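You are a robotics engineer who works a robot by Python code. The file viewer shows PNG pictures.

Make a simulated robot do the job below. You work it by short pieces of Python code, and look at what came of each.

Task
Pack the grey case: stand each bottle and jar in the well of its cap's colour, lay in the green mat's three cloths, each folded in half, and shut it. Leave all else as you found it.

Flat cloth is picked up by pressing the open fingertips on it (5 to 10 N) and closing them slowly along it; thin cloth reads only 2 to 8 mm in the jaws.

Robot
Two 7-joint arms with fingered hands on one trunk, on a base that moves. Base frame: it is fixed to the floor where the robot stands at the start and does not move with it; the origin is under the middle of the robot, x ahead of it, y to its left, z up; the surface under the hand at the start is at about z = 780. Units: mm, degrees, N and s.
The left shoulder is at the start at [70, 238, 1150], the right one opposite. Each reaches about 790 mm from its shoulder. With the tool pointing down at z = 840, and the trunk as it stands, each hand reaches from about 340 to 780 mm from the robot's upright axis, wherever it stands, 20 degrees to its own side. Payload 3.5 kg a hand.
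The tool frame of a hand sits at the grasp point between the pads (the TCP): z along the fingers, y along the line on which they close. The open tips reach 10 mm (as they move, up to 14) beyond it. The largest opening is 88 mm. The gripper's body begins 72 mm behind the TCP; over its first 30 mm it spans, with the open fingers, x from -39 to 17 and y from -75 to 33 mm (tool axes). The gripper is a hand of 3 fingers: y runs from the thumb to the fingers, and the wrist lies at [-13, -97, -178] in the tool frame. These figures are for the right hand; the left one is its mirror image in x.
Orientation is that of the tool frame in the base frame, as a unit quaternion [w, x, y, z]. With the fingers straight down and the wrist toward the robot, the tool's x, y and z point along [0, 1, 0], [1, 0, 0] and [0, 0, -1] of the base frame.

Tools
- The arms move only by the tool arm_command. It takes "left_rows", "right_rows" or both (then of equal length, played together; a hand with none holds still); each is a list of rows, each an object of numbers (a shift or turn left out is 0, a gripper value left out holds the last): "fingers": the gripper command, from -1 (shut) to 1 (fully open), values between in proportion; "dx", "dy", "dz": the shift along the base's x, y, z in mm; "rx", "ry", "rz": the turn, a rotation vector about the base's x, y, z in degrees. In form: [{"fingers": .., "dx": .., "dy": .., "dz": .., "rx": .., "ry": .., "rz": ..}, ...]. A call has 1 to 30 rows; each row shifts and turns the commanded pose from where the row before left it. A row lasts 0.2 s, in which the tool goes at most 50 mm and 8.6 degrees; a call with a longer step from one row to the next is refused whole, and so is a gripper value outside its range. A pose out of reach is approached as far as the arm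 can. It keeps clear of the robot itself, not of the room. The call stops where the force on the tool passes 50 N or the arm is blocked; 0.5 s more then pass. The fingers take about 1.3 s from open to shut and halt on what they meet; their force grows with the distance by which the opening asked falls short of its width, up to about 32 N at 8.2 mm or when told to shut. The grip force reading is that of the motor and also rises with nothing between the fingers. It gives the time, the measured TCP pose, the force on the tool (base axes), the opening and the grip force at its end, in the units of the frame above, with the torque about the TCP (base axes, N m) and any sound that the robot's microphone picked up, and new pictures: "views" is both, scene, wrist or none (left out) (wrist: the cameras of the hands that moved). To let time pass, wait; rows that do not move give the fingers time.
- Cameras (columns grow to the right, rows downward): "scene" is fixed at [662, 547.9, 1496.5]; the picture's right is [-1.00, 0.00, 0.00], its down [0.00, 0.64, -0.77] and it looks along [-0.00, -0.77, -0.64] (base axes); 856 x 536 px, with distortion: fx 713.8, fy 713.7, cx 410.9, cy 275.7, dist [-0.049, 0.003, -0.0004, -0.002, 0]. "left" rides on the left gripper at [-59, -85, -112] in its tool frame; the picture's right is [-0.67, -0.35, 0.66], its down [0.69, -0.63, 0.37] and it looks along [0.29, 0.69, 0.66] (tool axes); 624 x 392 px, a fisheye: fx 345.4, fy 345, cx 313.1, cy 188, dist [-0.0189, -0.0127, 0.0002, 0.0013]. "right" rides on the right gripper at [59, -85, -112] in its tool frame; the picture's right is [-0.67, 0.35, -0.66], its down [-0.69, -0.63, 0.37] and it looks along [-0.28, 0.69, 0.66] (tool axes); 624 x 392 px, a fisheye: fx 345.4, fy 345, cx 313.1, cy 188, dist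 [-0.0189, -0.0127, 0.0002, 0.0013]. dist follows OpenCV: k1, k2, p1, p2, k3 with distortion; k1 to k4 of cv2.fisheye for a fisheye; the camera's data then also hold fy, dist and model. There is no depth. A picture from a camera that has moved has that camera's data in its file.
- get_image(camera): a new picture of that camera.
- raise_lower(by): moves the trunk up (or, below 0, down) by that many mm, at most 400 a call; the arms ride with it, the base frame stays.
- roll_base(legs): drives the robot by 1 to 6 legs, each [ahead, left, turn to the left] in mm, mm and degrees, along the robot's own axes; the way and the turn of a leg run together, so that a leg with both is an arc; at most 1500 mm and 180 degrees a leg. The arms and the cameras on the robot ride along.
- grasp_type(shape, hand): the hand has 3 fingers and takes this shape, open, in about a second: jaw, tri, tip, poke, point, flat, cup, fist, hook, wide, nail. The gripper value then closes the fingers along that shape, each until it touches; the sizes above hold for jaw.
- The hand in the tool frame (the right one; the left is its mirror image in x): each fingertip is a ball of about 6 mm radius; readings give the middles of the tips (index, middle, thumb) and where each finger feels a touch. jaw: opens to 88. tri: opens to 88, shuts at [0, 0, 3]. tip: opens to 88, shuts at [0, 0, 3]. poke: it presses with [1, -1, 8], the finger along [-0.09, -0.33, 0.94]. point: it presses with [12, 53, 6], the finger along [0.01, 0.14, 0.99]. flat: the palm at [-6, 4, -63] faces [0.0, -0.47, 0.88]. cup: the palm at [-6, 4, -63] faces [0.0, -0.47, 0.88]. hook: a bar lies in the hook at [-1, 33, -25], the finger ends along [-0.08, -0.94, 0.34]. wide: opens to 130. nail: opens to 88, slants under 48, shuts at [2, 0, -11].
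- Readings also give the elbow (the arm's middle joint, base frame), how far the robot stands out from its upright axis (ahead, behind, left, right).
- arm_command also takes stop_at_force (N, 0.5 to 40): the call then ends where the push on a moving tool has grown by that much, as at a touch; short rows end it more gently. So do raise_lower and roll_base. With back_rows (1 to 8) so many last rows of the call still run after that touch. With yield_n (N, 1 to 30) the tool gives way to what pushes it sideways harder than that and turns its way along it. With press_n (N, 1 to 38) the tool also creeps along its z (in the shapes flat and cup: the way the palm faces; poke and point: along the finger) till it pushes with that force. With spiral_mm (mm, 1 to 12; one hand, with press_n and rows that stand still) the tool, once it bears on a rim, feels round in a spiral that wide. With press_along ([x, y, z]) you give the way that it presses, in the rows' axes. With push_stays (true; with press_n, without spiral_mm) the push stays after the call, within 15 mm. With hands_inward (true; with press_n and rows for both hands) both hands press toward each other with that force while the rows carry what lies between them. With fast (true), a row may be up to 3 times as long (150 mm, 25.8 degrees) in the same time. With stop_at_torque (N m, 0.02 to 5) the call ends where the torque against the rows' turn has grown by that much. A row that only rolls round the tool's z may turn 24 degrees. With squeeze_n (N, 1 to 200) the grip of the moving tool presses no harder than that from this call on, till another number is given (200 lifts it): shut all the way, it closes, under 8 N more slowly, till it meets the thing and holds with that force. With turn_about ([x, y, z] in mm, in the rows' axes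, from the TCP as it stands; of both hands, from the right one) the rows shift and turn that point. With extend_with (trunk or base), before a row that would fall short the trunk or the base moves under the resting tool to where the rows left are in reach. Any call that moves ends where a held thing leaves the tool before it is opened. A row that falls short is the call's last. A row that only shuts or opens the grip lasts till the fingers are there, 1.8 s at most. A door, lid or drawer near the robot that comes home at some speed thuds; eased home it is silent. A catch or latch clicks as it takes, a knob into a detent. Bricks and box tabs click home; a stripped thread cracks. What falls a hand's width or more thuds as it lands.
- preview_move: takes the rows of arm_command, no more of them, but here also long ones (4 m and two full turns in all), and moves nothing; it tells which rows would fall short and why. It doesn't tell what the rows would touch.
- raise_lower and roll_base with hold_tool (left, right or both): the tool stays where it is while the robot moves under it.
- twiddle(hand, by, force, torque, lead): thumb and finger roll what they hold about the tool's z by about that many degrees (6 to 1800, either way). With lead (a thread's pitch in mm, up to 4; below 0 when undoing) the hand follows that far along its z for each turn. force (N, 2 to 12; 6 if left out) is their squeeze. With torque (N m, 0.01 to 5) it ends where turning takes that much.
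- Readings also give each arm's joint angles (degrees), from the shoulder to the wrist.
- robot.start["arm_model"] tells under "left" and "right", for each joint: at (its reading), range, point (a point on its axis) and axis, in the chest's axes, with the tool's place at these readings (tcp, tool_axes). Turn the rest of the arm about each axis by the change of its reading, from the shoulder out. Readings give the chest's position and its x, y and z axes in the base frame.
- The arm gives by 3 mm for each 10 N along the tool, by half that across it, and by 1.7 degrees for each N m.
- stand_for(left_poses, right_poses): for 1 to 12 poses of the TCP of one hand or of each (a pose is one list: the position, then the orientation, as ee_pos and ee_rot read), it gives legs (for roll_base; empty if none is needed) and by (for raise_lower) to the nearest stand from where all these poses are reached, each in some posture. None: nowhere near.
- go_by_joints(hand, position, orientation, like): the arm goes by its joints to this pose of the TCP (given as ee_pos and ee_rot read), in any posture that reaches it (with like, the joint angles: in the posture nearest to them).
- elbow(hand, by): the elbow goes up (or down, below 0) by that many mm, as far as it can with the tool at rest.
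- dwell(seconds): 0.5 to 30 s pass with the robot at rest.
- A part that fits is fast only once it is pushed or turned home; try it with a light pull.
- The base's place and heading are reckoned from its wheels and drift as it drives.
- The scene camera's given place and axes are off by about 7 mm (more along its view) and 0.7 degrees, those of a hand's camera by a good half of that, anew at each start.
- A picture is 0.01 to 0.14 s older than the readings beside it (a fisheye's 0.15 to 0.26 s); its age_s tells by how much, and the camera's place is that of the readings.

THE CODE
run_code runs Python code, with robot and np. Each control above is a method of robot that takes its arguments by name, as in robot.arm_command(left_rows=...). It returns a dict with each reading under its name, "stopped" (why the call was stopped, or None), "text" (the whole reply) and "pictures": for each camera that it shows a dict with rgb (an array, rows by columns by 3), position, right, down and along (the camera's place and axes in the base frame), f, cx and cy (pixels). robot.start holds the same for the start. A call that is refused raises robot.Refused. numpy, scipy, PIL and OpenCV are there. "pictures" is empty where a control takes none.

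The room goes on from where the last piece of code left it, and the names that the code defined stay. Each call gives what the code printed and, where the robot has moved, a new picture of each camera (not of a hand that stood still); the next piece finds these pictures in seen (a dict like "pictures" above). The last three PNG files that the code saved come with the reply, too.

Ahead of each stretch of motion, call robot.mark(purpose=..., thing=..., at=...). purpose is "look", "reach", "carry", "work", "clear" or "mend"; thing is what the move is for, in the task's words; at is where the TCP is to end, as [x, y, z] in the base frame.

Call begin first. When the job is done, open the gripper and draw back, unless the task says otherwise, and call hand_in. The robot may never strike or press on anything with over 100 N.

Request:
begin()

```text
The code runs in /workdir/runs/start0.
t: 0.0
left_ee_pos: [523.7, 200.1, 1043.0]
left_ee_rot: [0.0, 0.707, 0.707, 0.0]
left_force: [0.0, 0.0, 0.0]
left_torque: [0.0, 0.0, 0.0]
left_width: 87.7
left_gripper_force: 0.0
left_shape: jaw
left_fingertips: [[-4.2, 49.1, 2.5], [8.8, 49.7, 2.5], [-0.5, -49.6, 1.1]]
left_joint angles: [58.2, 45.1, -18.2, 115.7, 97.6, -139.2, 99.6]
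left_elbow: [301.0, 400.0, 1042.0]
right_ee_pos: [500.2, -186.3, 1055.6]
right_ee_rot: [0.0, 0.708, 0.706, 0.0]
right_force: [0.0, 0.0, 0.0]
right_torque: [0.0, 0.0, 0.0]
right_width: 87.3
right_gripper_force: 0.1
right_shape: jaw
right_fingertips: [[5.2, 48.7, 1.8], [-9.4, 50.2, 3.5], [-0.4, -50.2, 0.6]]
right_joint angles: [99.1, 75.4, -75.4, 122.1, -136.0, 88.9, -132.2]
right_elbow: [266.0, -453.0, 1242.0]
trunk travel left (down, up): [-225.0, 230.0]
robot x, y, heading: [0.3, -0.3, 0.1]
stands out: [590.0, 230.0, 470.0, 520.0]
chest position: [16.0, -0.1, 1148.0]
chest axes: [[0.9897, 0.0, -0.1431], [0.0, 1.0, 0.0001], [0.1431, -0.0001, 0.9897]]
at 0 s; pictures: scene, right, left
```

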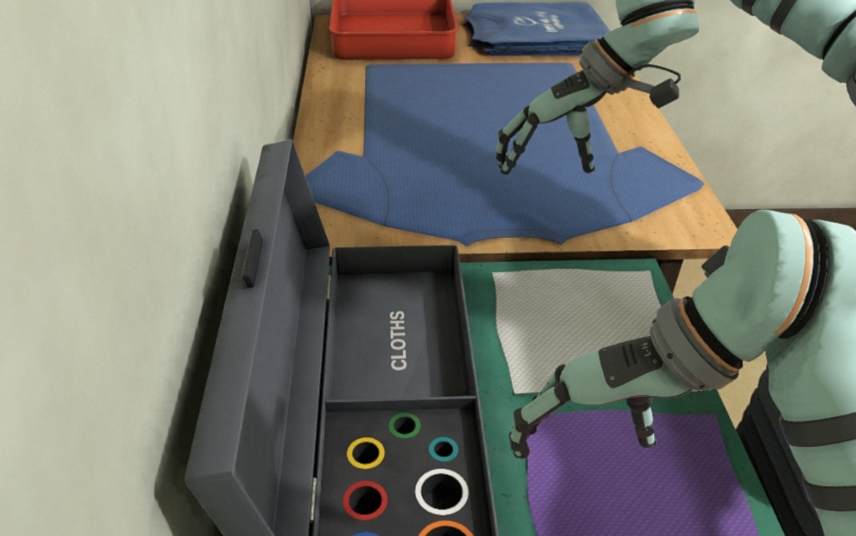

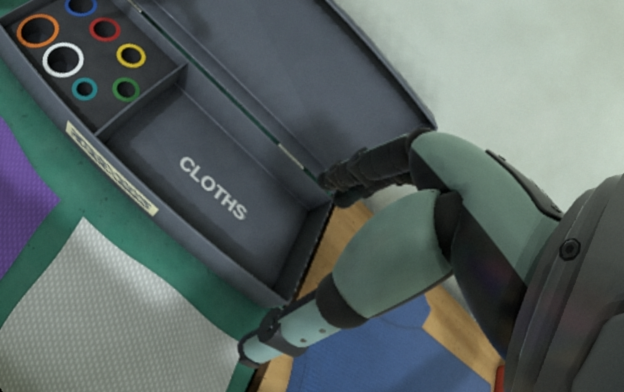

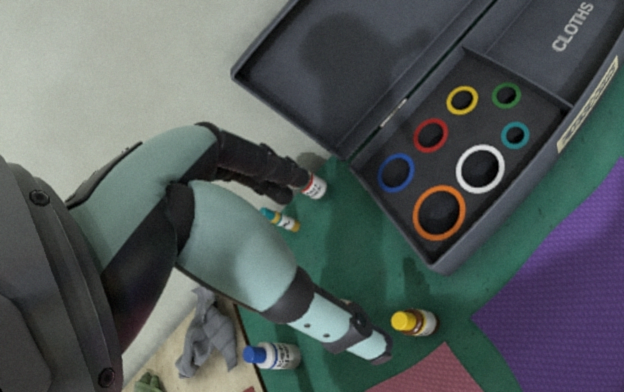

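```python
import numpy as np, cv2, json
from PIL import Image
print(robot.start.keys())
for k,v in robot.start.items():
    if k not in ('pictures','text'): print(k, v)
for c,p in robot.start['pictures'].items():
    print(c, {k:(v if k!='rgb' else v.shape) for k,v in p.items()})
    Image.fromarray(p['rgb']).resize((p['rgb'].shape[1]*2,p['rgb'].shape[0]*2),Image.LANCZOS).save(f's0_{c}.png')
print([m for m in dir(robot) if not m.startswith('_')])
```

```text
dict_keys(['stopped', 'text', 't', 'left_ee_pos', 'left_ee_rot', 'left_force', 'left_torque', 'left_width', 'left_gripper_force', 'left_shape', 'left_fingertips', 'left_joint angles', 'left_elbow', 'right_ee_pos', 'right_ee_rot', 'right_force', 'right_torque', 'right_width', 'right_gripper_force', 'right_shape', 'right_fingertips', 'right_joint angles', 'right_elbow', 'trunk travel left (down, up)', 'robot x, y, heading', 'stands out', 'chest position', 'chest axes', 'pictures', 'arm_model'])
stopped None
t 0.0
left_ee_pos [523.7, 200.1, 1043.0]
left_ee_rot [0.0, 0.707, 0.707, 0.0]
left_force [0.0, 0.0, 0.0]
left_torque [0.0, 0.0, 0.0]
left_width 87.7
left_gripper_force 0.0
left_shape jaw
left_fingertips [[-4.2, 49.1, 2.5], [8.8, 49.7, 2.5], [-0.5, -49.6, 1.1]]
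left_joint angles [58.2, 45.1, -18.2, 115.7, 97.6, -139.2, 99.6]
left_elbow [301.0, 400.0, 1042.0]
right_ee_pos [500.2, -186.3, 1055.6]
right_ee_rot [0.0, 0.708, 0.706, 0.0]
right_force [0.0, 0.0, 0.0]
right_torque [0.0, 0.0, 0.0]
right_width 87.3
right_gripper_force 0.1
right_shape jaw
right_fingertips [[5.2, 48.7, 1.8], [-9.4, 50.2, 3.5], [-0.4, -50.2, 0.6]]
right_joint angles [99.1, 75.4, -75.4, 122.1, -136.0, 88.9, -132.2]
right_elbow [266.0, -453.0, 1242.0]
trunk travel left (down, up) [-225.0, 230.0]
robot x, y, heading [0.3, -0.3, 0.1]
stands out [590.0, 230.0, 470.0, 520.0]
chest position [16.0, -0.1, 1148.0]
chest axes [[0.9897, 0.0, -0.1431], [0.0, 1.0, 0.0001], [0.1431, -0.0001, 0.9897]]
arm_model {'left': {'at': [58.2, 45.06, -18.21, 115.73, 97.61, -139.18, 99.64], 'range': [[-66.0, 170.0], [-23.0, 147.0], [-147.0, 147.0], [2.0, 144.0], [-164.0, 164.0], [-164.0, 164.0], [-172.0, 172.0]], 'point': [[36.0, 173.1, 0.8], [52.9, 237.7, 9.8], [120.9, 290.5, -17.7], [297.5, 399.8, -64.0], [346.3, 346.3, -1.1], [391.8, 213.0, 132.8], [431.0, 213.0, 94.2]], 'axis': [[0.001, -0.9554, -0.2954], [0.5243, -0.2511, 0.8137], [-0.7524, -0.5842, 0.3045], [0.2151, -0.6547, -0.7246], [-0.2343, 0.6857, -0.6892], [-0.9556, 0.1451, -0.2565], [-0.712, -0.0003, 0.7022]], 'slides': [False, False, False, False, False, False, False], 'tcp': [513.6, 200.3, -28.9], 'tool_axes': [[0.0, 1.0, 0.0003], [0.9893, 0.0, 0.146], [0.146, 0.0003, -0.9893]]}, 'right': {'at': [99.13, 75.38, -75.42, 122.12, -136.01, 88.9, -132.24], 'range': [[-66.0, 170.0], [-23.0, 147.0], [-147.0, 147.0], [2.0, 144.0], [-164.0, 164.0], [-164.0, 164.0], [-172.0, 172.0]], 'point': [[36.0, -172.9, 0.8], [55.6, -233.5, 22.9], [102.5, -304.6, 53.0], [234.2, -453.2, 129.3], [293.3, -378.5, 141.2], [366.6, -198.5, 142.0], [405.8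, -198.6, 103.4]], 'axis': [[-0.001, -0.9553, 0.2956], [0.1618, -0.2919, -0.9427], [0.5192, -0.7872, 0.3328], [-0.3679, 0.1457, 0.9184], [0.3773, 0.9261, 0.0042], [-0.0932, 0.5817, -0.808], [0.7121, -0.0012, -0.702]], 'slides': [False, False, False, False, False, False, False], 'tcp': [488.5, -186.0, -19.8], 'tool_axes': [[0.0011, 1.0, -0.0006], [0.9893, -0.001, 0.1462], [0.1462, -0.0008, -0.9893]]}}
scene {'position': array([ 662. ,  547.9, 1496.5]), 'right': array([-1.   ,  0.004,  0.   ]), 'down': array([ 0.0026,  0.6427, -0.7661]), 'along': array([-0.0031, -0.7661, -0.6427]), 'f': 713.8, 'cx': 410.9, 'cy': 275.7, 'fy': 713.7, 'dist': array([-0.049 ,  0.003 , -0.0004, -0.002 ,  0.    ]), 'model': 'radial', 'age_s': 0.039, 'rgb': (536, 856, 3)}
right {'position': array([ 415. , -126.8, 1167.9]), 'right': array([ 0.3479, -0.6715,  0.6543]), 'down': array([-0.6318, -0.6835, -0.3654]), 'along': array([ 0.6927, -0.2863, -0.6621]), 'f': 345.4, 'cx': 313.1, 'cy': 188.0, 'fy': 345.0, 'dist': array([-0.0189, -0.0127,  0.0002,  0.0013]), 'model': 'fisheye', 'age_s': 0.211, 'rgb': (392, 624, 3)}
left {'position': array([ 438.5,  140.7, 1155.6]), 'right': array([-0.351 , -0.6678, -0.6564]), 'down': array([-0.629 ,  0.6874, -0.3631]), 'along': array([ 0.6937,  0.2855, -0.6613]), 'f': 345.4, 'cx': 313.1, 'cy': 188.0, 'fy': 345.0, 'dist': array([-0.0189, -0.0127,  0.0002,  0.0013]), 'model': 'fisheye', 'age_s': 0.19, 'rgb': (392, 624, 3)}
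['Refused', 'start']
at 0 s; pictures: s0_scene.png, s0_right.png, s0_left.png
```

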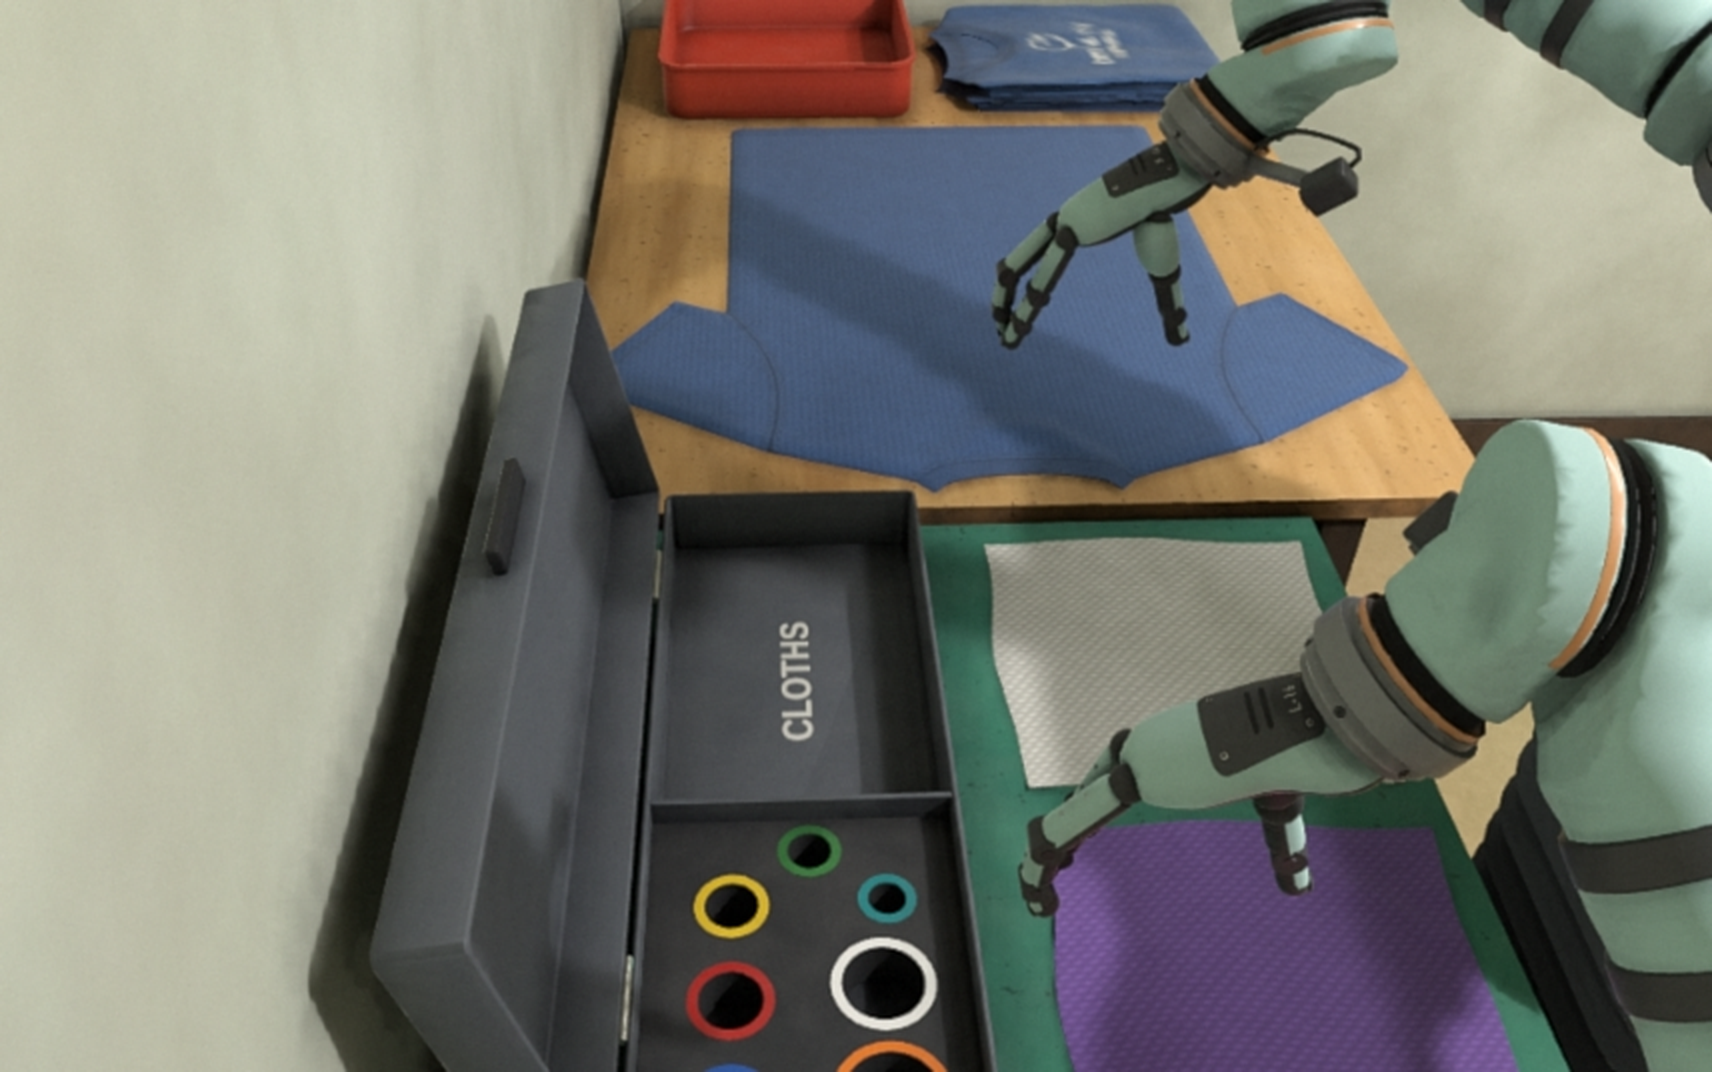

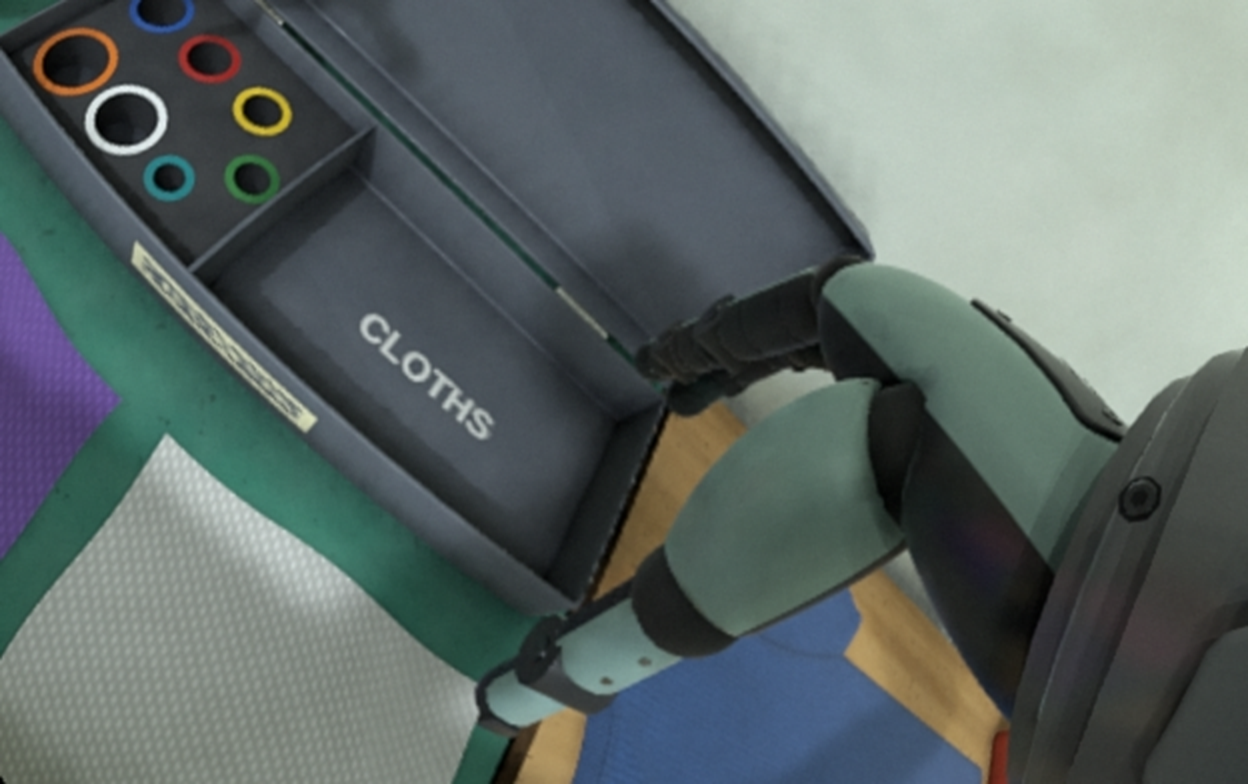

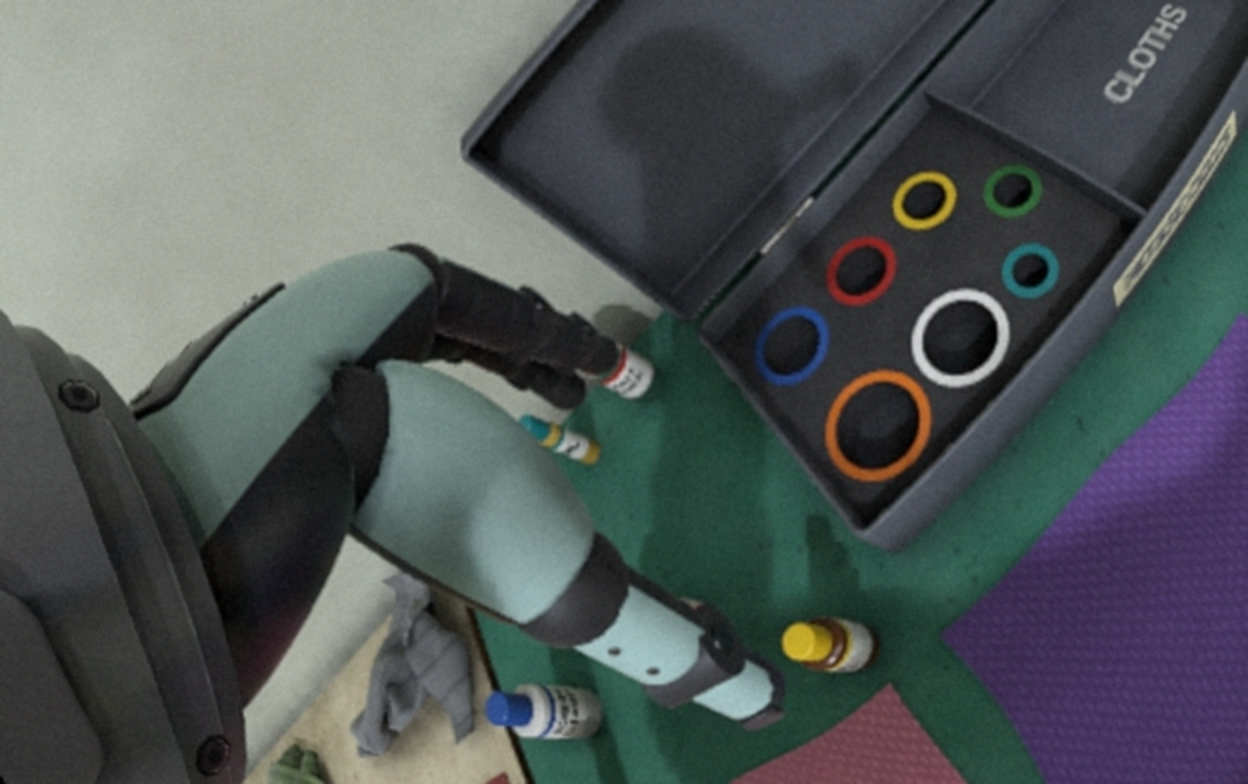

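```python
from scipy.spatial.transform import Rotation as Rot
from scipy.optimize import least_squares
from PIL import ImageDraw
def K(p): return np.array([[p['f'],0,p['cx']],[0,p.get('fy',p['f']),p['cy']],[0,0,1.]])
def Rm(p):
    R=np.array([p['right'],p['down'],p['along']],float)
    u,s,vt=np.linalg.svd(R); return u@vt
def proj(p,P):
    P=np.atleast_2d(np.array(P,float))
    c=(P-np.array(p['position']))@Rm(p).T
    d=np.array(p['dist'],float)
    if p['model']=='fisheye':
        r=np.hypot(c[:,0],c[:,1]); th=np.arctan2(r,c[:,2])
        td=th*(1+d[0]*th**2+d[1]*th**4+d[2]*th**6+d[3]*th**8)
        x=c[:,0]/np.maximum(r,1e-9)*td; y=c[:,1]/np.maximum(r,1e-9)*td
    else:
        z=np.where(c[:,2]>1e-3,c[:,2],1e-3)
        a=c[:,0]/z; b=c[:,1]/z; r2=a*a+b*b
        k=1+d[0]*r2+d[1]*r2**2+d[4]*r2**3
        x=a*k+2*d[2]*a*b+d[3]*(r2+2*a*a); y=b*k+d[2]*(r2+2*b*b)+2*d[3]*a*b
    return np.stack([p['f']*x+p['cx'],p['fy']*y+p['cy']],1)
def ray(p,uv):
    uv=np.atleast_2d(np.array(uv,float)); d=np.array(p['dist'],float)
    if p['model']=='fisheye':
        x=(uv[:,0]-p['cx'])/p['f']; y=(uv[:,1]-p['cy'])/p['fy']; td=np.hypot(x,y); th=td.copy()
        for _ in range(30):
            th=td/(1+d[0]*th**2+d[1]*th**4+d[2]*th**6+d[3]*th**8)
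        s=np.sin(th)/np.maximum(td,1e-9)
        c=np.stack([x*s,y*s,np.cos(th)],1)
    else:
        n=cv2.undistortPoints(uv.reshape(-1,1,2),K(p),d).reshape(-1,2)
        c=np.c_[n,np.ones(len(n))]; c/=np.linalg.norm(c,axis=1,keepdims=True)
    return c@Rm(p)
def onz(p,uv,z):
    r=ray(p,uv); o=np.array(p['position'],float)
    t=(z-o[2])/r[:,2]; out=o+r*t[:,None]
    return out[0] if np.ndim(uv)==1 else out
def tri(obs):
    A=np.zeros((3,3));b=np.zeros(3)
    for p,uv in obs:
        r=ray(p,uv)[0]; M=np.eye(3)-np.outer(r,r); A+=M; b+=M@np.array(p['position'])
    X=np.linalg.solve(A,b)
    return X,[np.round(proj(p,X)[0]-np.array(uv),1) for p,uv in obs]
def ortho(p,z,x0,x1,y0,y1,s=1.5,grid=50):
    # picture up = +x, picture left = +y
    H=int((x1-x0)*s);W=int((y1-y0)*s)
    xs=x1-(np.arange(H)+.5)/s; ys=y1-(np.arange(W)+.5)/s
    X,Y=np.meshgrid(xs,ys,indexing='ij')
    uv=proj(p,np.c_[X.ravel(),Y.ravel(),np.full(X.size,z)]).astype(np.float32)
    im=cv2.remap(p['rgb'],uv[:,0].reshape(H,W),uv[:,1].reshape(H,W),cv2.INTER_CUBIC)
    im=Image.fromarray(im)
    if grid:
        dr=ImageDraw.Draw(im,'RGBA')
        for x in range(int(np.ceil(x0/grid)*grid),int(x1)+1,grid):
            dr.line([(0,(x1-x)*s),(W,(x1-x)*s)],fill=(255,255,255,60)); dr.text((2,(x1-x)*s),str(x),fill=(255,255,0))
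        for y in range(int(np.ceil(y0/grid)*grid),int(y1)+1,grid):
            dr.line([((y1-y)*s,0),((y1-y)*s,H)],fill=(255,255,255,60)); dr.text(((y1-y)*s+2,2),str(y),fill=(255,255,0))
    return im
def snap(cam,n=6):
    ps=[robot.get_image(camera=cam)['pictures'][cam] for _ in range(n)]
    p=dict(ps[-1]); p['rgb']=np.mean([q['rgb'].astype(float) for q in ps],0).round().astype(np.uint8); return p
def crop(p,u0,v0,u1,v1,s=4,gamma=1.0,grid=20):
    a=p['rgb'][v0:v1,u0:u1]
    if gamma!=1: a=(255*(a/255.)**gamma).astype(np.uint8)
    im=Image.fromarray(a).resize(((u1-u0)*s,(v1-v0)*s),Image.BICUBIC)
    if grid:
        dr=ImageDraw.Draw(im,'RGBA')
        for u in range(int(np.ceil(u0/grid)*grid),u1,grid):
            X=(u-u0+.5)*s; dr.line([(X,0),(X,im.size[1])],fill=(255,255,255,35)); dr.text((X+2,2),str(u),fill=(255,255,0))
        for v in range(int(np.ceil(v0/grid)*grid),v1,grid):
            Y=(v-v0+.5)*s; dr.line([(0,Y),(im.size[0],Y)],fill=(255,255,255,35)); dr.text((2,Y+1),str(v),fill=(255,255,0))
    return im
S0,L0,R0=snap('scene'),snap('left'),snap('right')
ortho(S0,780,200,950,-450,650,1.2).save('o_s.png')
ortho(L0,780,200,950,-450,750,1.2).save('o_l.png')
ortho(R0,780,200,950,-450,650,1.2).save('o_r.png')
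print(robot.get_image(camera='scene')['text'])
```

```text
taken
at 0 s; pictures: o_s.png, o_l.png, o_r.png
```

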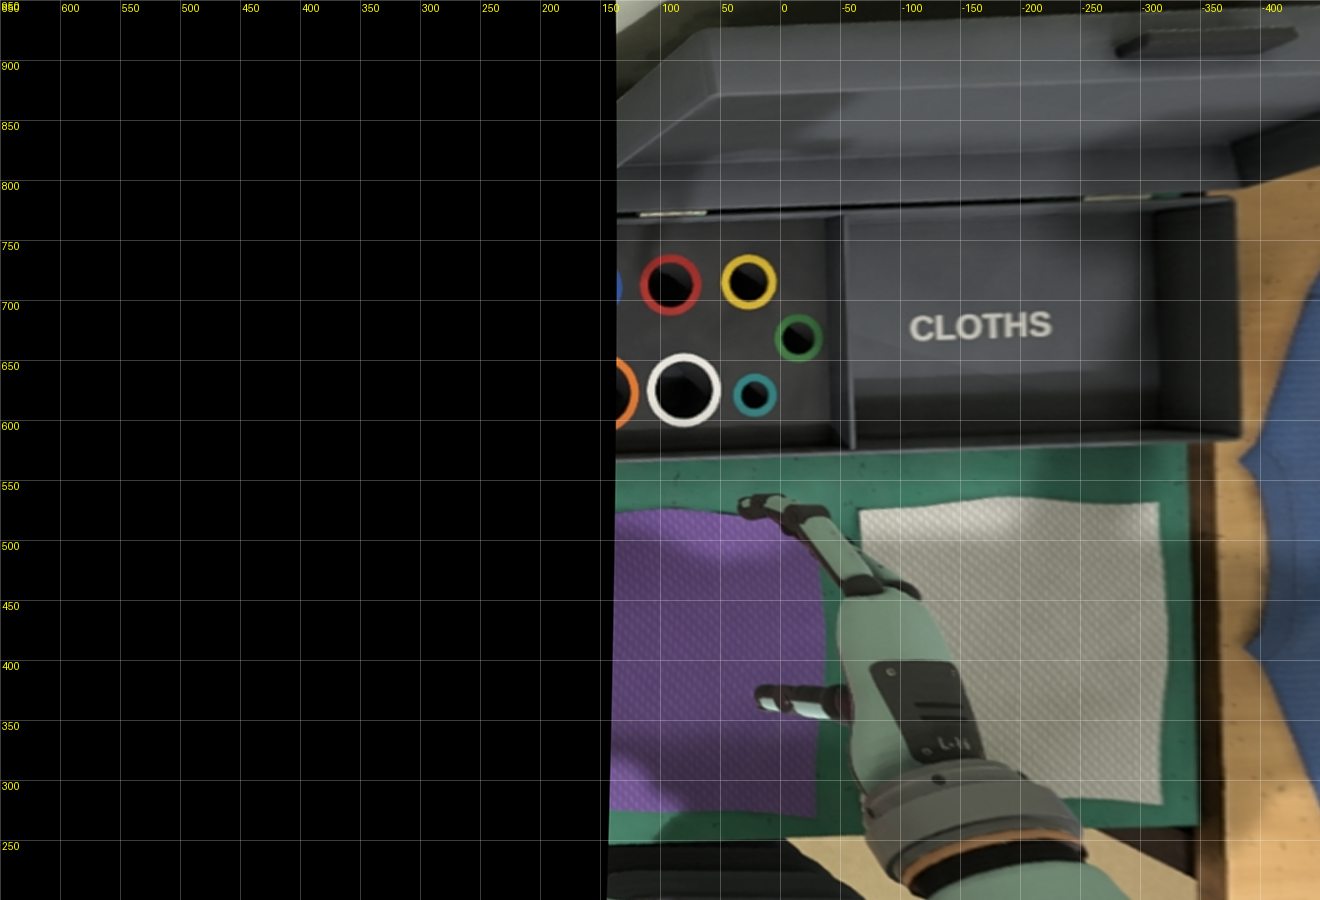

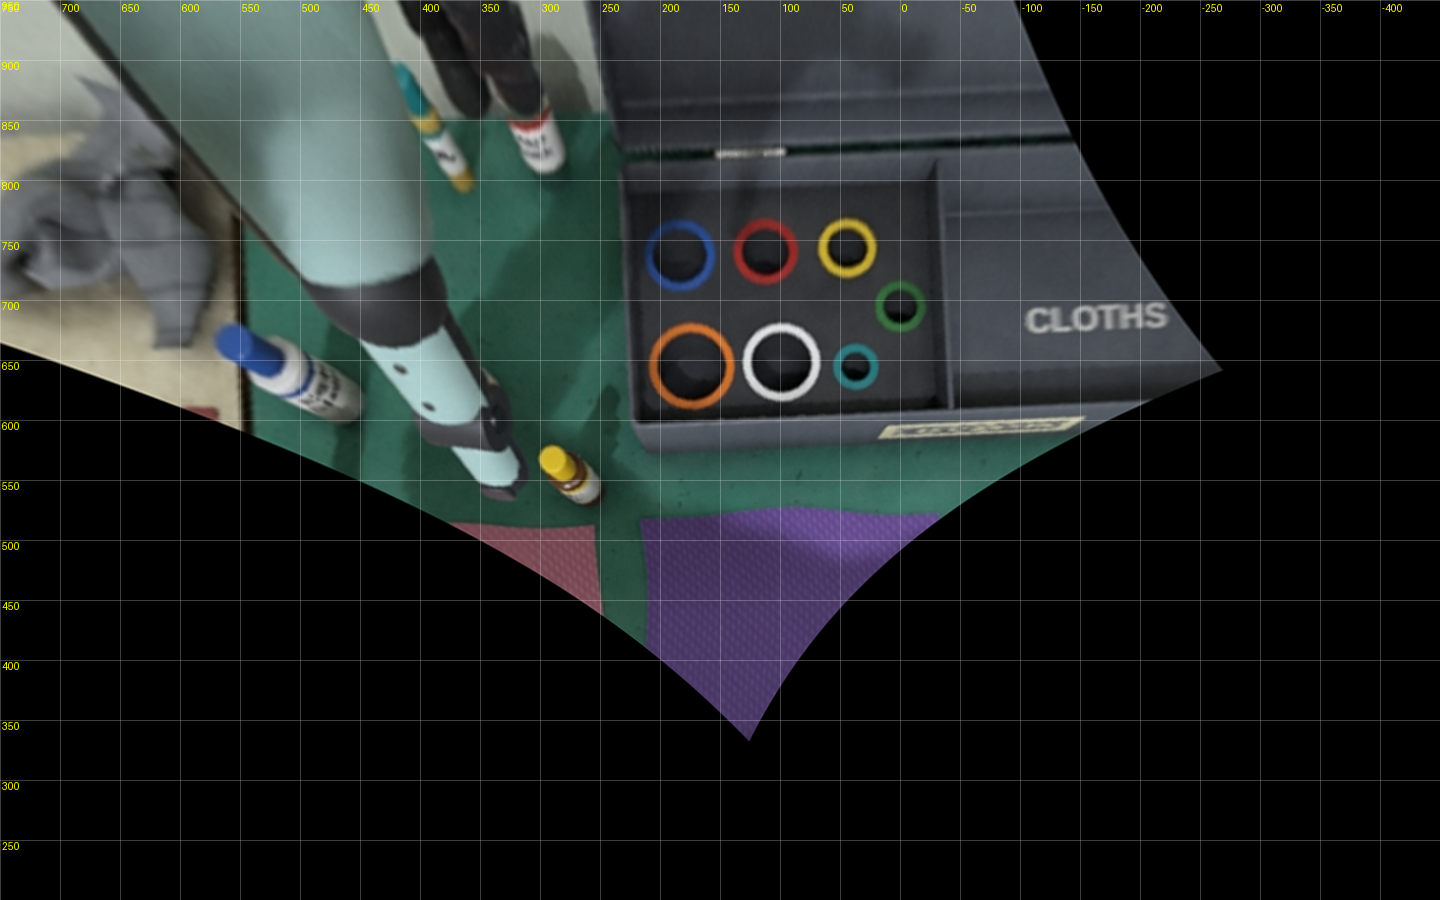

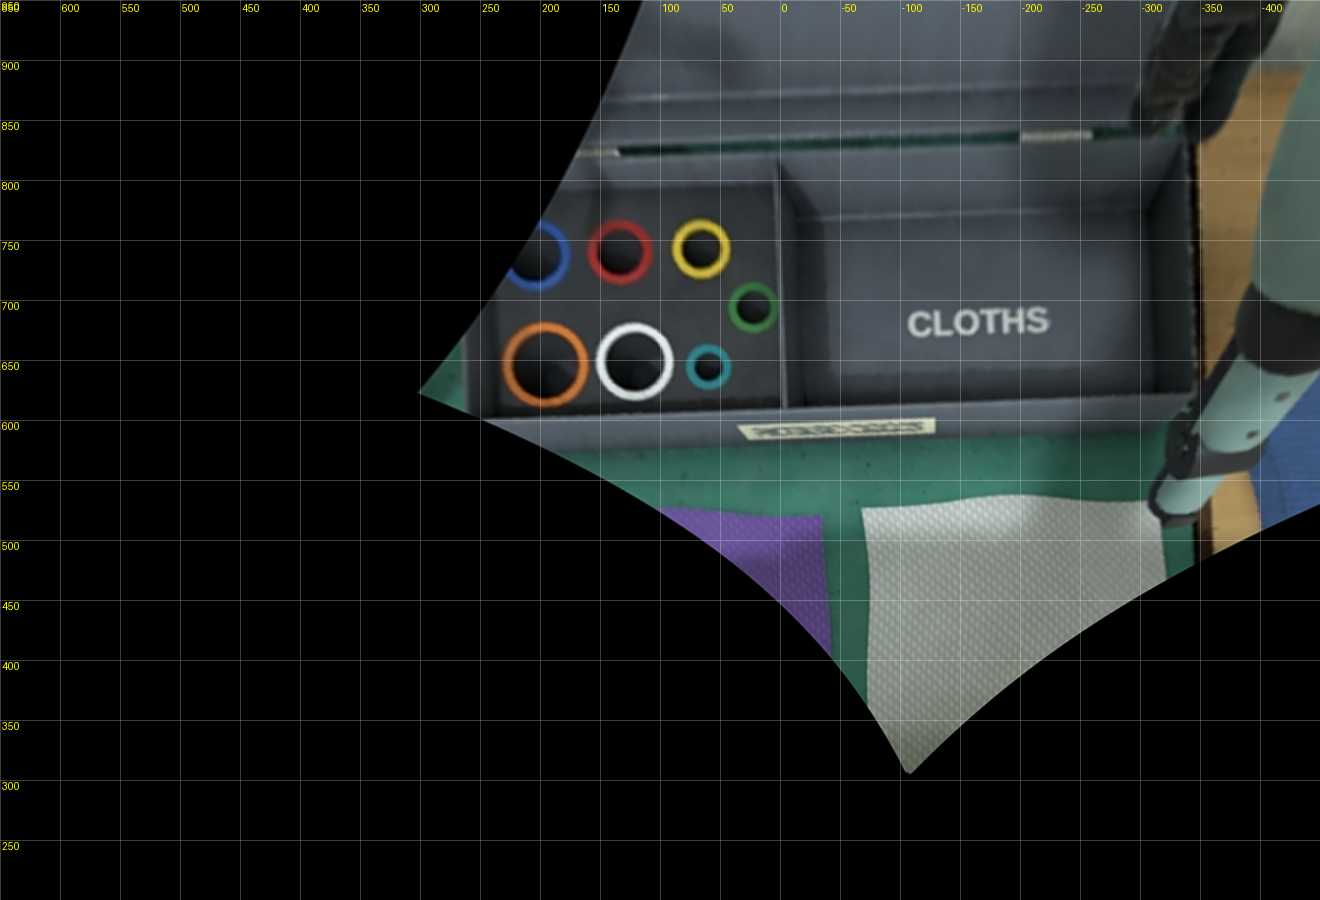

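```python
crop(L0,220,140,470,392,5,0.7).save('a.png')
crop(R0,0,0,360,330,4,0.6).save('b.png')
crop(S0,170,120,520,536,3,0.6).save('c.png')
```

```text
at 0 s; pictures: a.png, b.png, c.png
```

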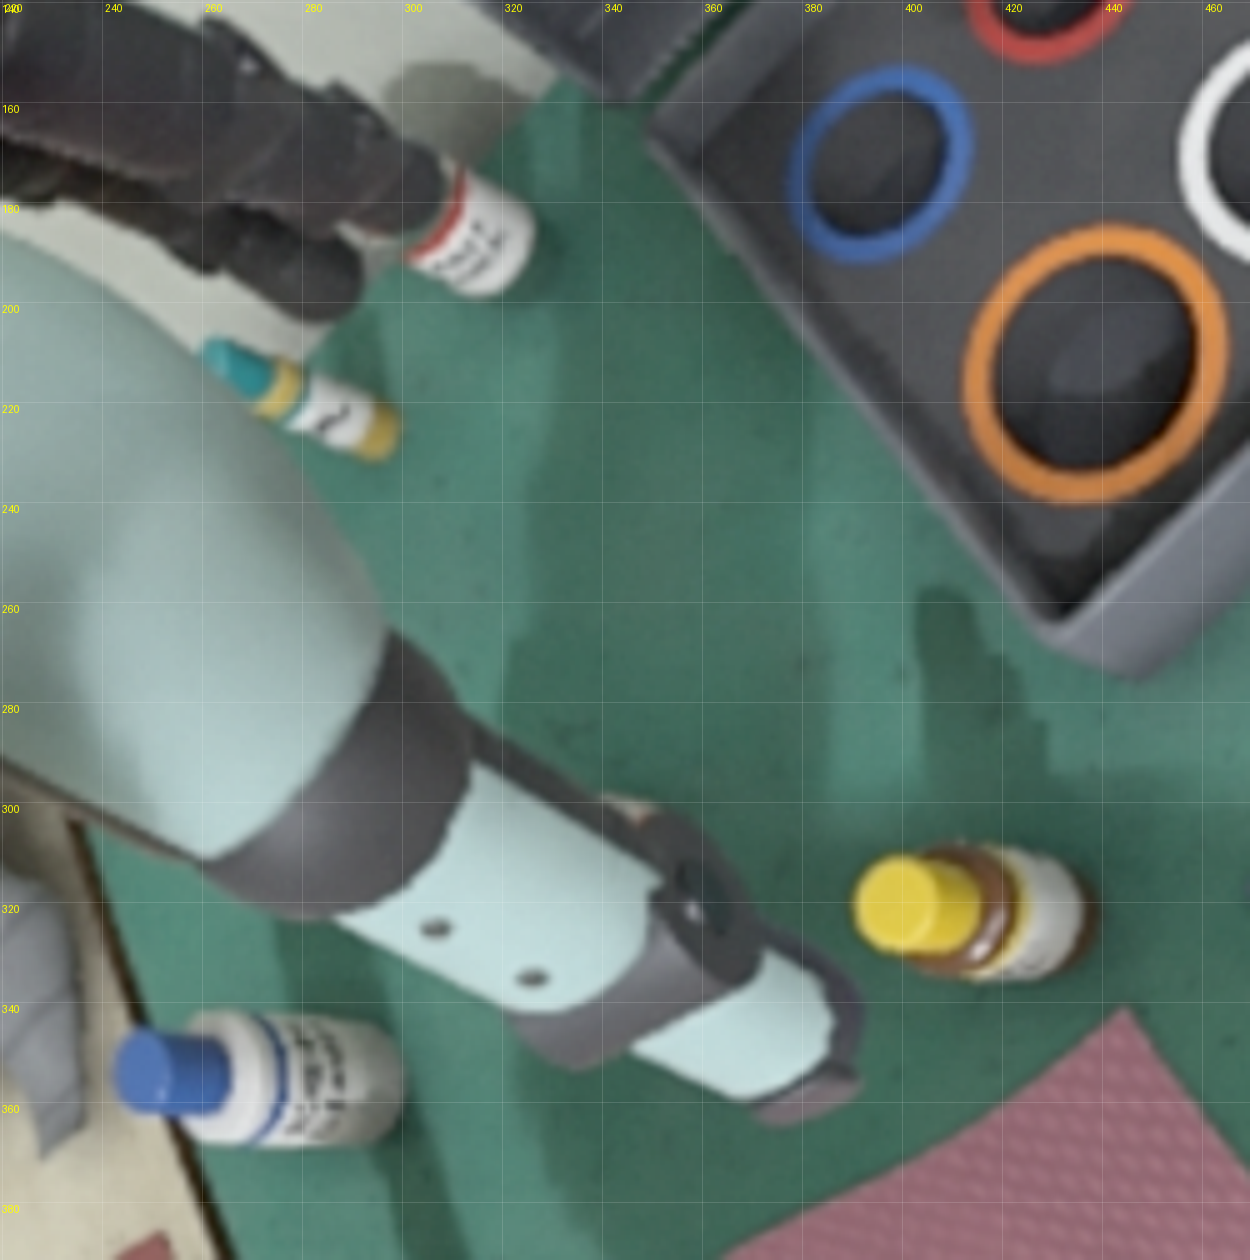

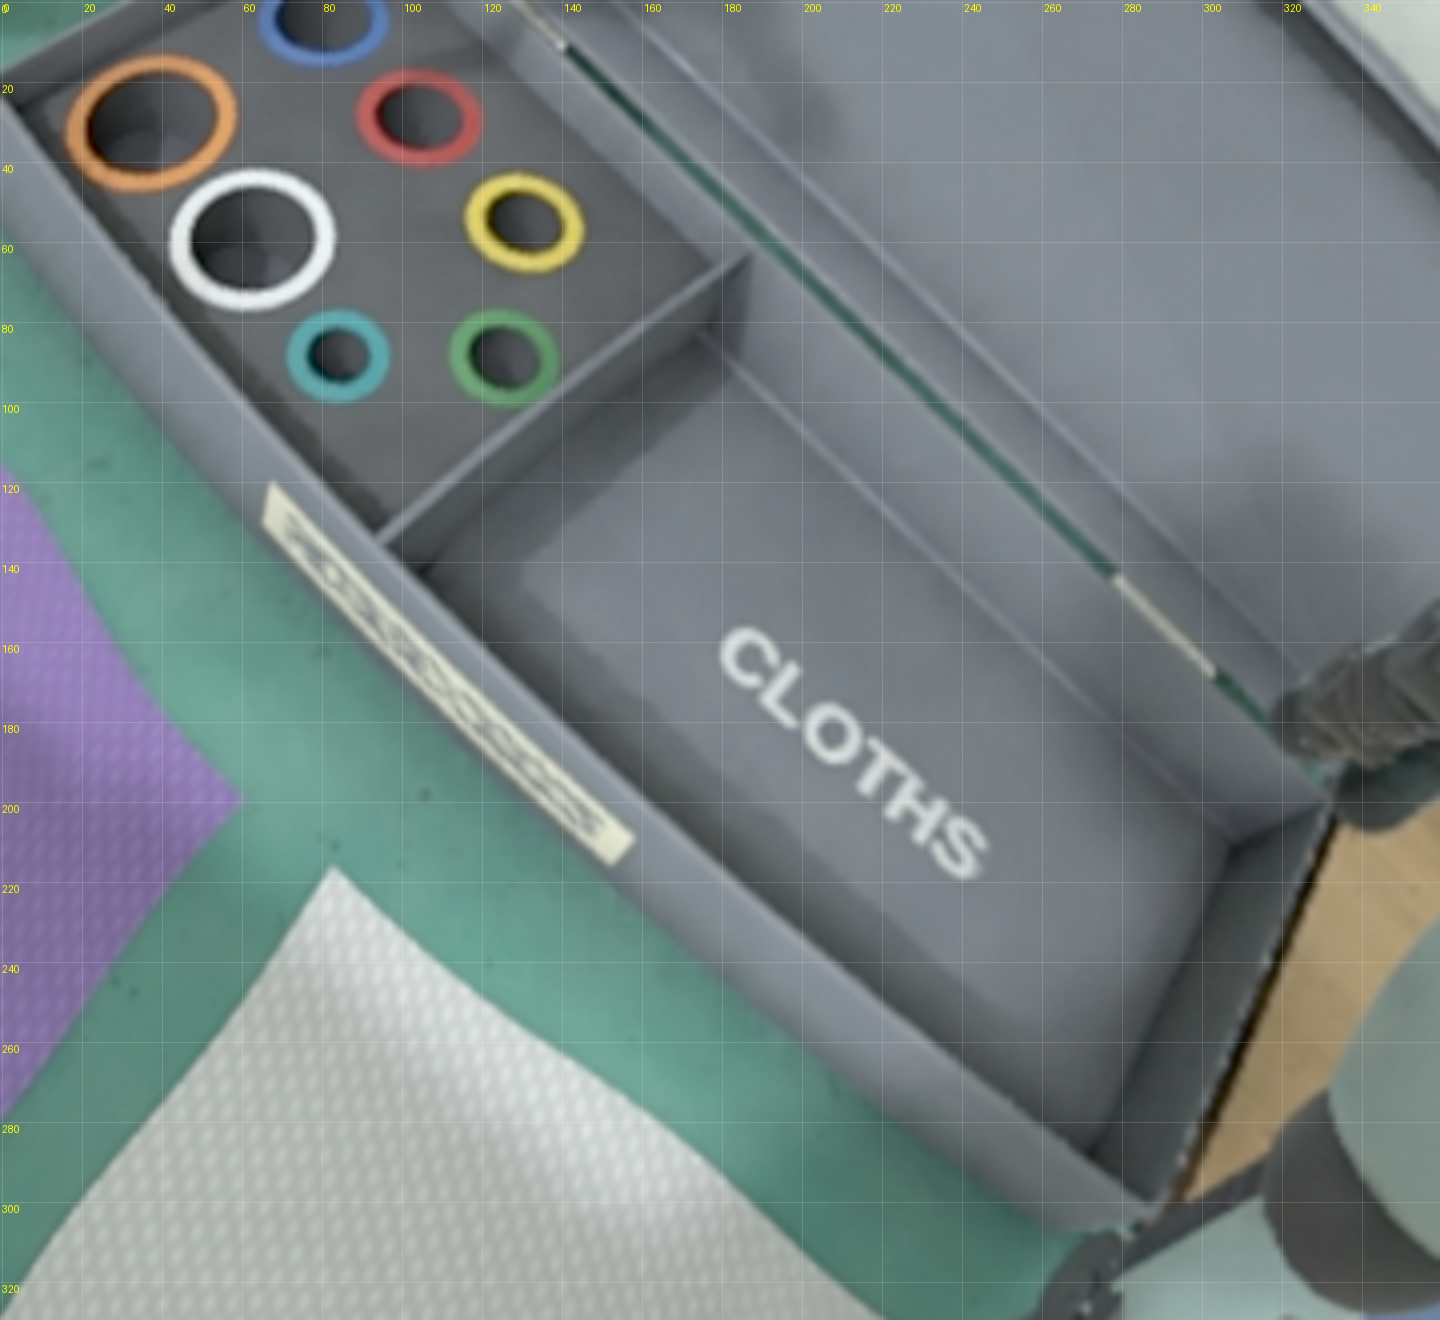

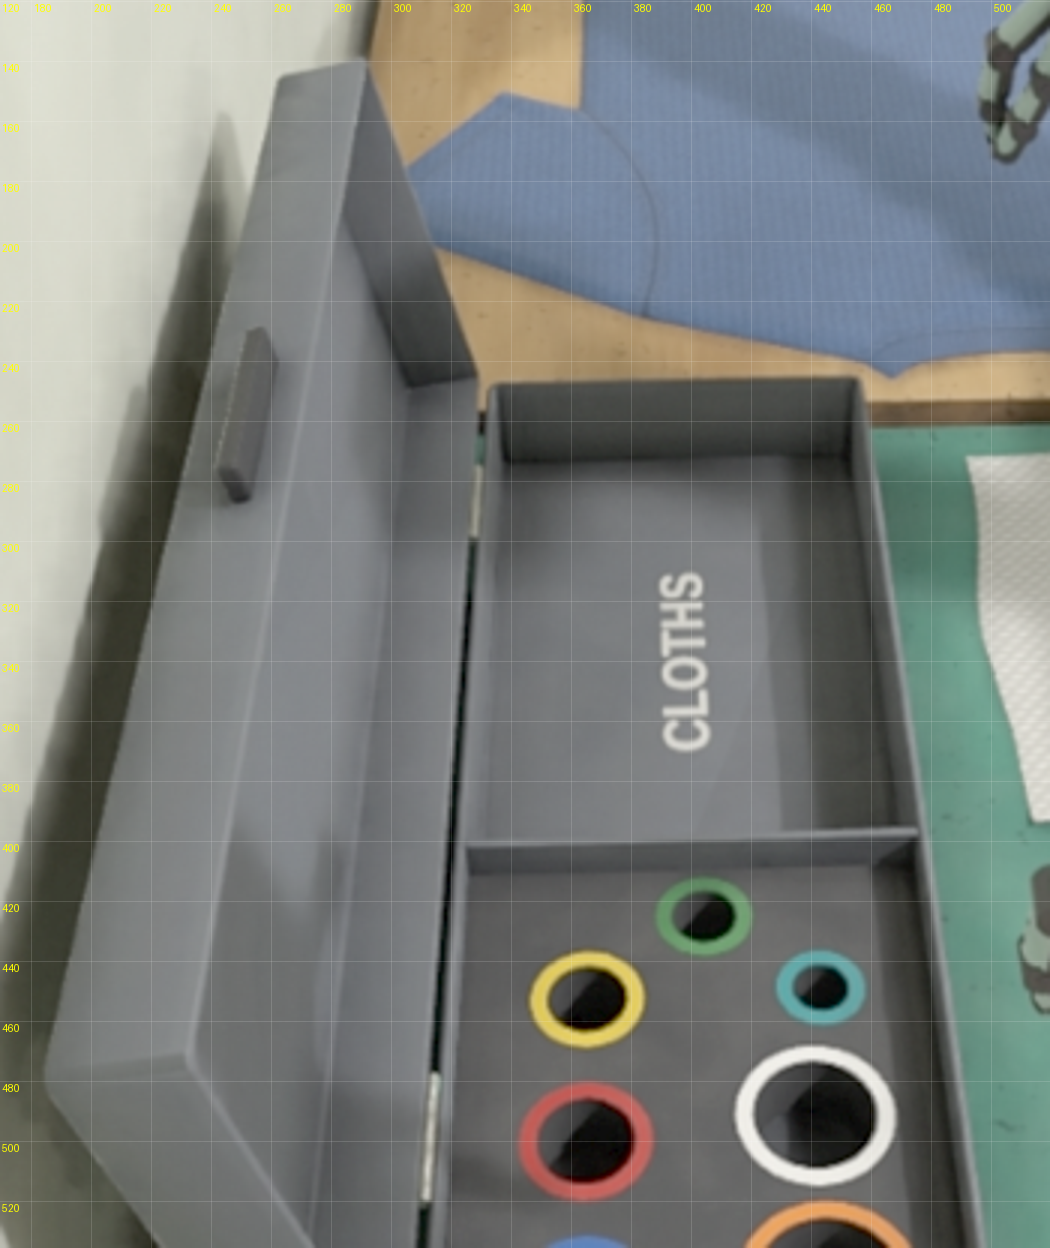

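```python
from scipy.ndimage import map_coordinates, gaussian_filter
def ring_fit(p,c0,z,Rout,n=72):
    """fit ring's inner/outer edges in plane z; returns centre, r_in, r_out"""
    c=np.array(c0,float); img=p['rgb'].astype(float)
    for it in range(3):
        pi=[];po=[]
        for a in np.linspace(0,2*np.pi,n,endpoint=False):
            rs=np.arange(Rout-12,Rout+5,0.1)
            P=np.c_[c[0]+rs*np.cos(a),c[1]+rs*np.sin(a),np.full(len(rs),z)]
            uv=proj(p,P)
            if uv[:,0].min()<1 or uv[:,1].min()<1 or uv[:,0].max()>img.shape[1]-2 or uv[:,1].max()>img.shape[0]-2: continue
            v=np.stack([map_coordinates(img[...,k],[uv[:,1],uv[:,0]],order=1) for k in range(3)],1).max(1)
            i=np.argmax(gaussian_filter(v,8)); pk=v[i]
            lo=v[:i].min() if i>0 else pk; hi=v[i:].min()
            if pk-lo<15 or pk-hi<15: continue
            j=i
            while j>0 and v[j]>(pk+lo)/2: j-=1
            k=i
            while k<len(v)-1 and v[k]>(pk+hi)/2: k+=1
            pi.append(P[j,:2]);po.append(P[k,:2])
        pi=np.array(pi);po=np.array(po)
        f=lambda q:np.r_[np.linalg.norm(pi-q[:2],axis=1)-q[2],np.linalg.norm(po-q[:2],axis=1)-q[3]]
        r=least_squares(f,[c[0],c[1],Rout-6,Rout],loss='soft_l1',f_scale=0.4); c=r.x[:2]; Rout=r.x[3]
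    return r.x,len(pi)
pxL={'blue':(396,173),'red':(430.5,135),'yellow':(462,100),'green':(506.5,95),'teal':(515,135),'white':(480,169),'orange':(439,212.5)}
pxR={'blue':(80,4),'red':(104,29),'yellow':(130.5,55),'green':(125.5,89),'teal':(84,88.5),'white':(62.5,59.5),'orange':(37.5,30.5)}
pxS={'red':(365,500),'yellow':(365,452.5),'green':(404,425),'teal':(443,448.5),'white':(441,491.5)}
Ro={'blue':26,'red':24,'yellow':22,'green':19,'teal':17,'white':29,'orange':32}
W0={}
for k in pxL:
    obs=[]
    for p,d in((L0,pxL),(R0,pxR),(S0,pxS)):
        if k in d:
            q,n=ring_fit(p,onz(p,d[k],810)[:2],810,Ro[k]); obs.append((p,proj(p,[q[0],q[1],810])[0])); print(k,np.round(q,1),n)
    X,e=tri(obs); W0[k]=X; print('   ',k,X.round(1),e, 'LR',tri(obs[:2])[0].round(1))
def T(name,*o):
    X,e=tri(list(o)); print(name,X.round(1),e); return X
T('div back top',(L0,(464.5,47.5)),(R0,(187,63)),(S0,(325,401.5)))
T('div front top',(L0,(571,106.5)),(R0,(95,134)),(S0,(475,396.5)))
T('front right top',(R0,(288,302)),(S0,(456,245)))
T('back right top',(R0,(333,200)),(S0,(332.5,247)))
T('front left top',(L0,(430,265)),(R0,(2,24)))
T('inner back right bottom',(R0,(308,211)),(S0,(337.5,273.5)))
T('inner front right bottom',(R0,(271,288)),(S0,(452.5,271.5)))
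T('lid right top inner',(R0,(436,128)),(S0,(291,139)))
T('lid left top inner',(L0,(233,77)),(S0,(232,471)))
T('white corner',(R0,(82.5,216)),(S0,(513.5,393.5)))
T('hinge r1',(R0,(278,143.5)),(S0,(327.5,298.5)))
T('hinge r2',(R0,(303,168.5)),(S0,(329,275)))
T('hinge l1',(L0,(405,101)),(R0,(141,11.5)),(S0,(314,477.5)))
T('hinge l2',(L0,(381,126)),(S0,(311.5,520)))
for n,uv in dict(fl_bot=(447,276),pink=(444.5,341),purple=(471,318)).items(): print(n,onz(L0,uv,780).round(1))
crop(L0,180,0,624,300,3,0.6).save('a.png')
crop(R0,260,0,480,240,4,0.6).save('b.png')
```

```text
blue [713.1 180.   20.5  27.4] 72
blue [712.4 178.6  20.   27.3] 42
    blue [714.1 180.2 808.3] [array([0.1, 0.2]), array([ 0.1, -0.1])] LR [714.1 180.2 808.3]
red [716.1 114.2  17.9  24.8] 72
red [714.7 113.1  17.4  24.8] 72
red [710.4 110.3  17.8  24.4] 72
    red [711.7 112.8 813.6] [array([ 1.6, -0.3]), array([-0.8, -0.8]), array([-1.4,  0.1])] LR [716.5 114.2 808.7]
yellow [718.9  51.5  15.3  22.2] 72
yellow [717.1  50.6  15.2  22.2] 72
yellow [712.7  47.8  15.3  21.9] 72
    yellow [714.1  50.8 813.8] [array([ 1.8, -0.3]), array([-0.8, -1. ]), array([-1.4,  0.1])] LR [719.   51.4 808.8]
green [674.1  10.9  12.9  19.4] 72
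green [672.1  10.5  12.9  19.3] 72
green [667.8   8.1  12.8  19.3] 72
    green [669.6  10.9 813.7] [array([1.9, 0. ]), array([-0.8, -1. ]), array([-1.6, -0. ])] LR [673.6  10.9 809.3]
teal [627.9  45.1  11.   17.5] 72
teal [626.5  45.   10.8  17.4] 72
teal [622.3  42.9  10.7  17.2] 72
    teal [624.4  45.  813.3] [array([1.6, 0.3]), array([-0.8, -0.8]), array([-1.6, -0.2])] LR [627.3  45.2 809.9]
white [631.4 102.1  23.   29.8] 72
white [630.4 101.8  22.9  29.7] 72
white [626.4  99.6  22.9  29.4] 72
    white [628.3 101.4 813.1] [array([1.4, 0.1]), array([-0.8, -0.6]), array([-1.6, -0.2])] LR [631.1 102.1 809.7]
orange [628.2 170.9  26.1  32.8] 72
orange [627.9 170.4  25.7  32.8] 72
    orange [628.5 171.  809.3] [array([0.1, 0.1]), array([ 0.1, -0.1])] LR [628.5 171.  809.3]
div back top [764.4 -12.2 827.3] [array([ 0.7, -2.2]), array([-1.7, -0. ]), array([-0.9,  1. ])]
div front top [585.  -18.1 831.2] [array([2.2, 0.4]), array([-1.4, -0.9]), array([-2.4, -0.3])]
front right top [ 590.9 -311.5  837.4] [array([-1. ,  0.3]), array([-0.5, -0.7])]
back right top [ 777.4 -309.9  833.9] [array([ 0.1, -0. ]), array([0.1, 0.1])]
front left top [586.  213.4 812.2] [array([-0.7, -1. ]), array([-0.8,  0.7])]
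inner back right bottom [ 772.2 -305.4  784.1] [array([ 0.8, -0.2]), array([0.4, 0.7])]
inner front right bottom [ 600.3 -291.2  808.9] [array([-6.2,  1.6]), array([-3.3, -4.2])]
lid right top inner [ 819.8 -305.5 1019.5] [array([ 1.2, -0.1]), array([0.2, 1.2])]
lid left top inner [ 801.2  218.6 1019. ] [array([-0.1, -0.6]), array([0.3, 0.9])]
white corner [525.8 -67.2 779. ] [array([-0.7,  0.3]), array([-0.7, -0.3])]
hinge r1 [ 774.4 -189.3  836.9] [array([ 0.2, -0. ]), array([0.1, 0.2])]
hinge r2 [ 776.8 -241.7  835.5] [array([ 0.2, -0. ]), array([0.1, 0.2])]
hinge l1 [766.1 100.6 834.1] [array([ 2.2, -2.4]), array([-1.4, -1.1]), array([-1.2,  1.9])]
hinge l2 [762.2 151.3 837.1] [array([0. , 0.1]), array([-0. , -0.1])]
fl_bot [573.2 211.2 780. ]
pink [512.2 254.8 780. ]
purple [515.1 215.7 780. ]
at 0 s; pictures: a.png, b.png
```

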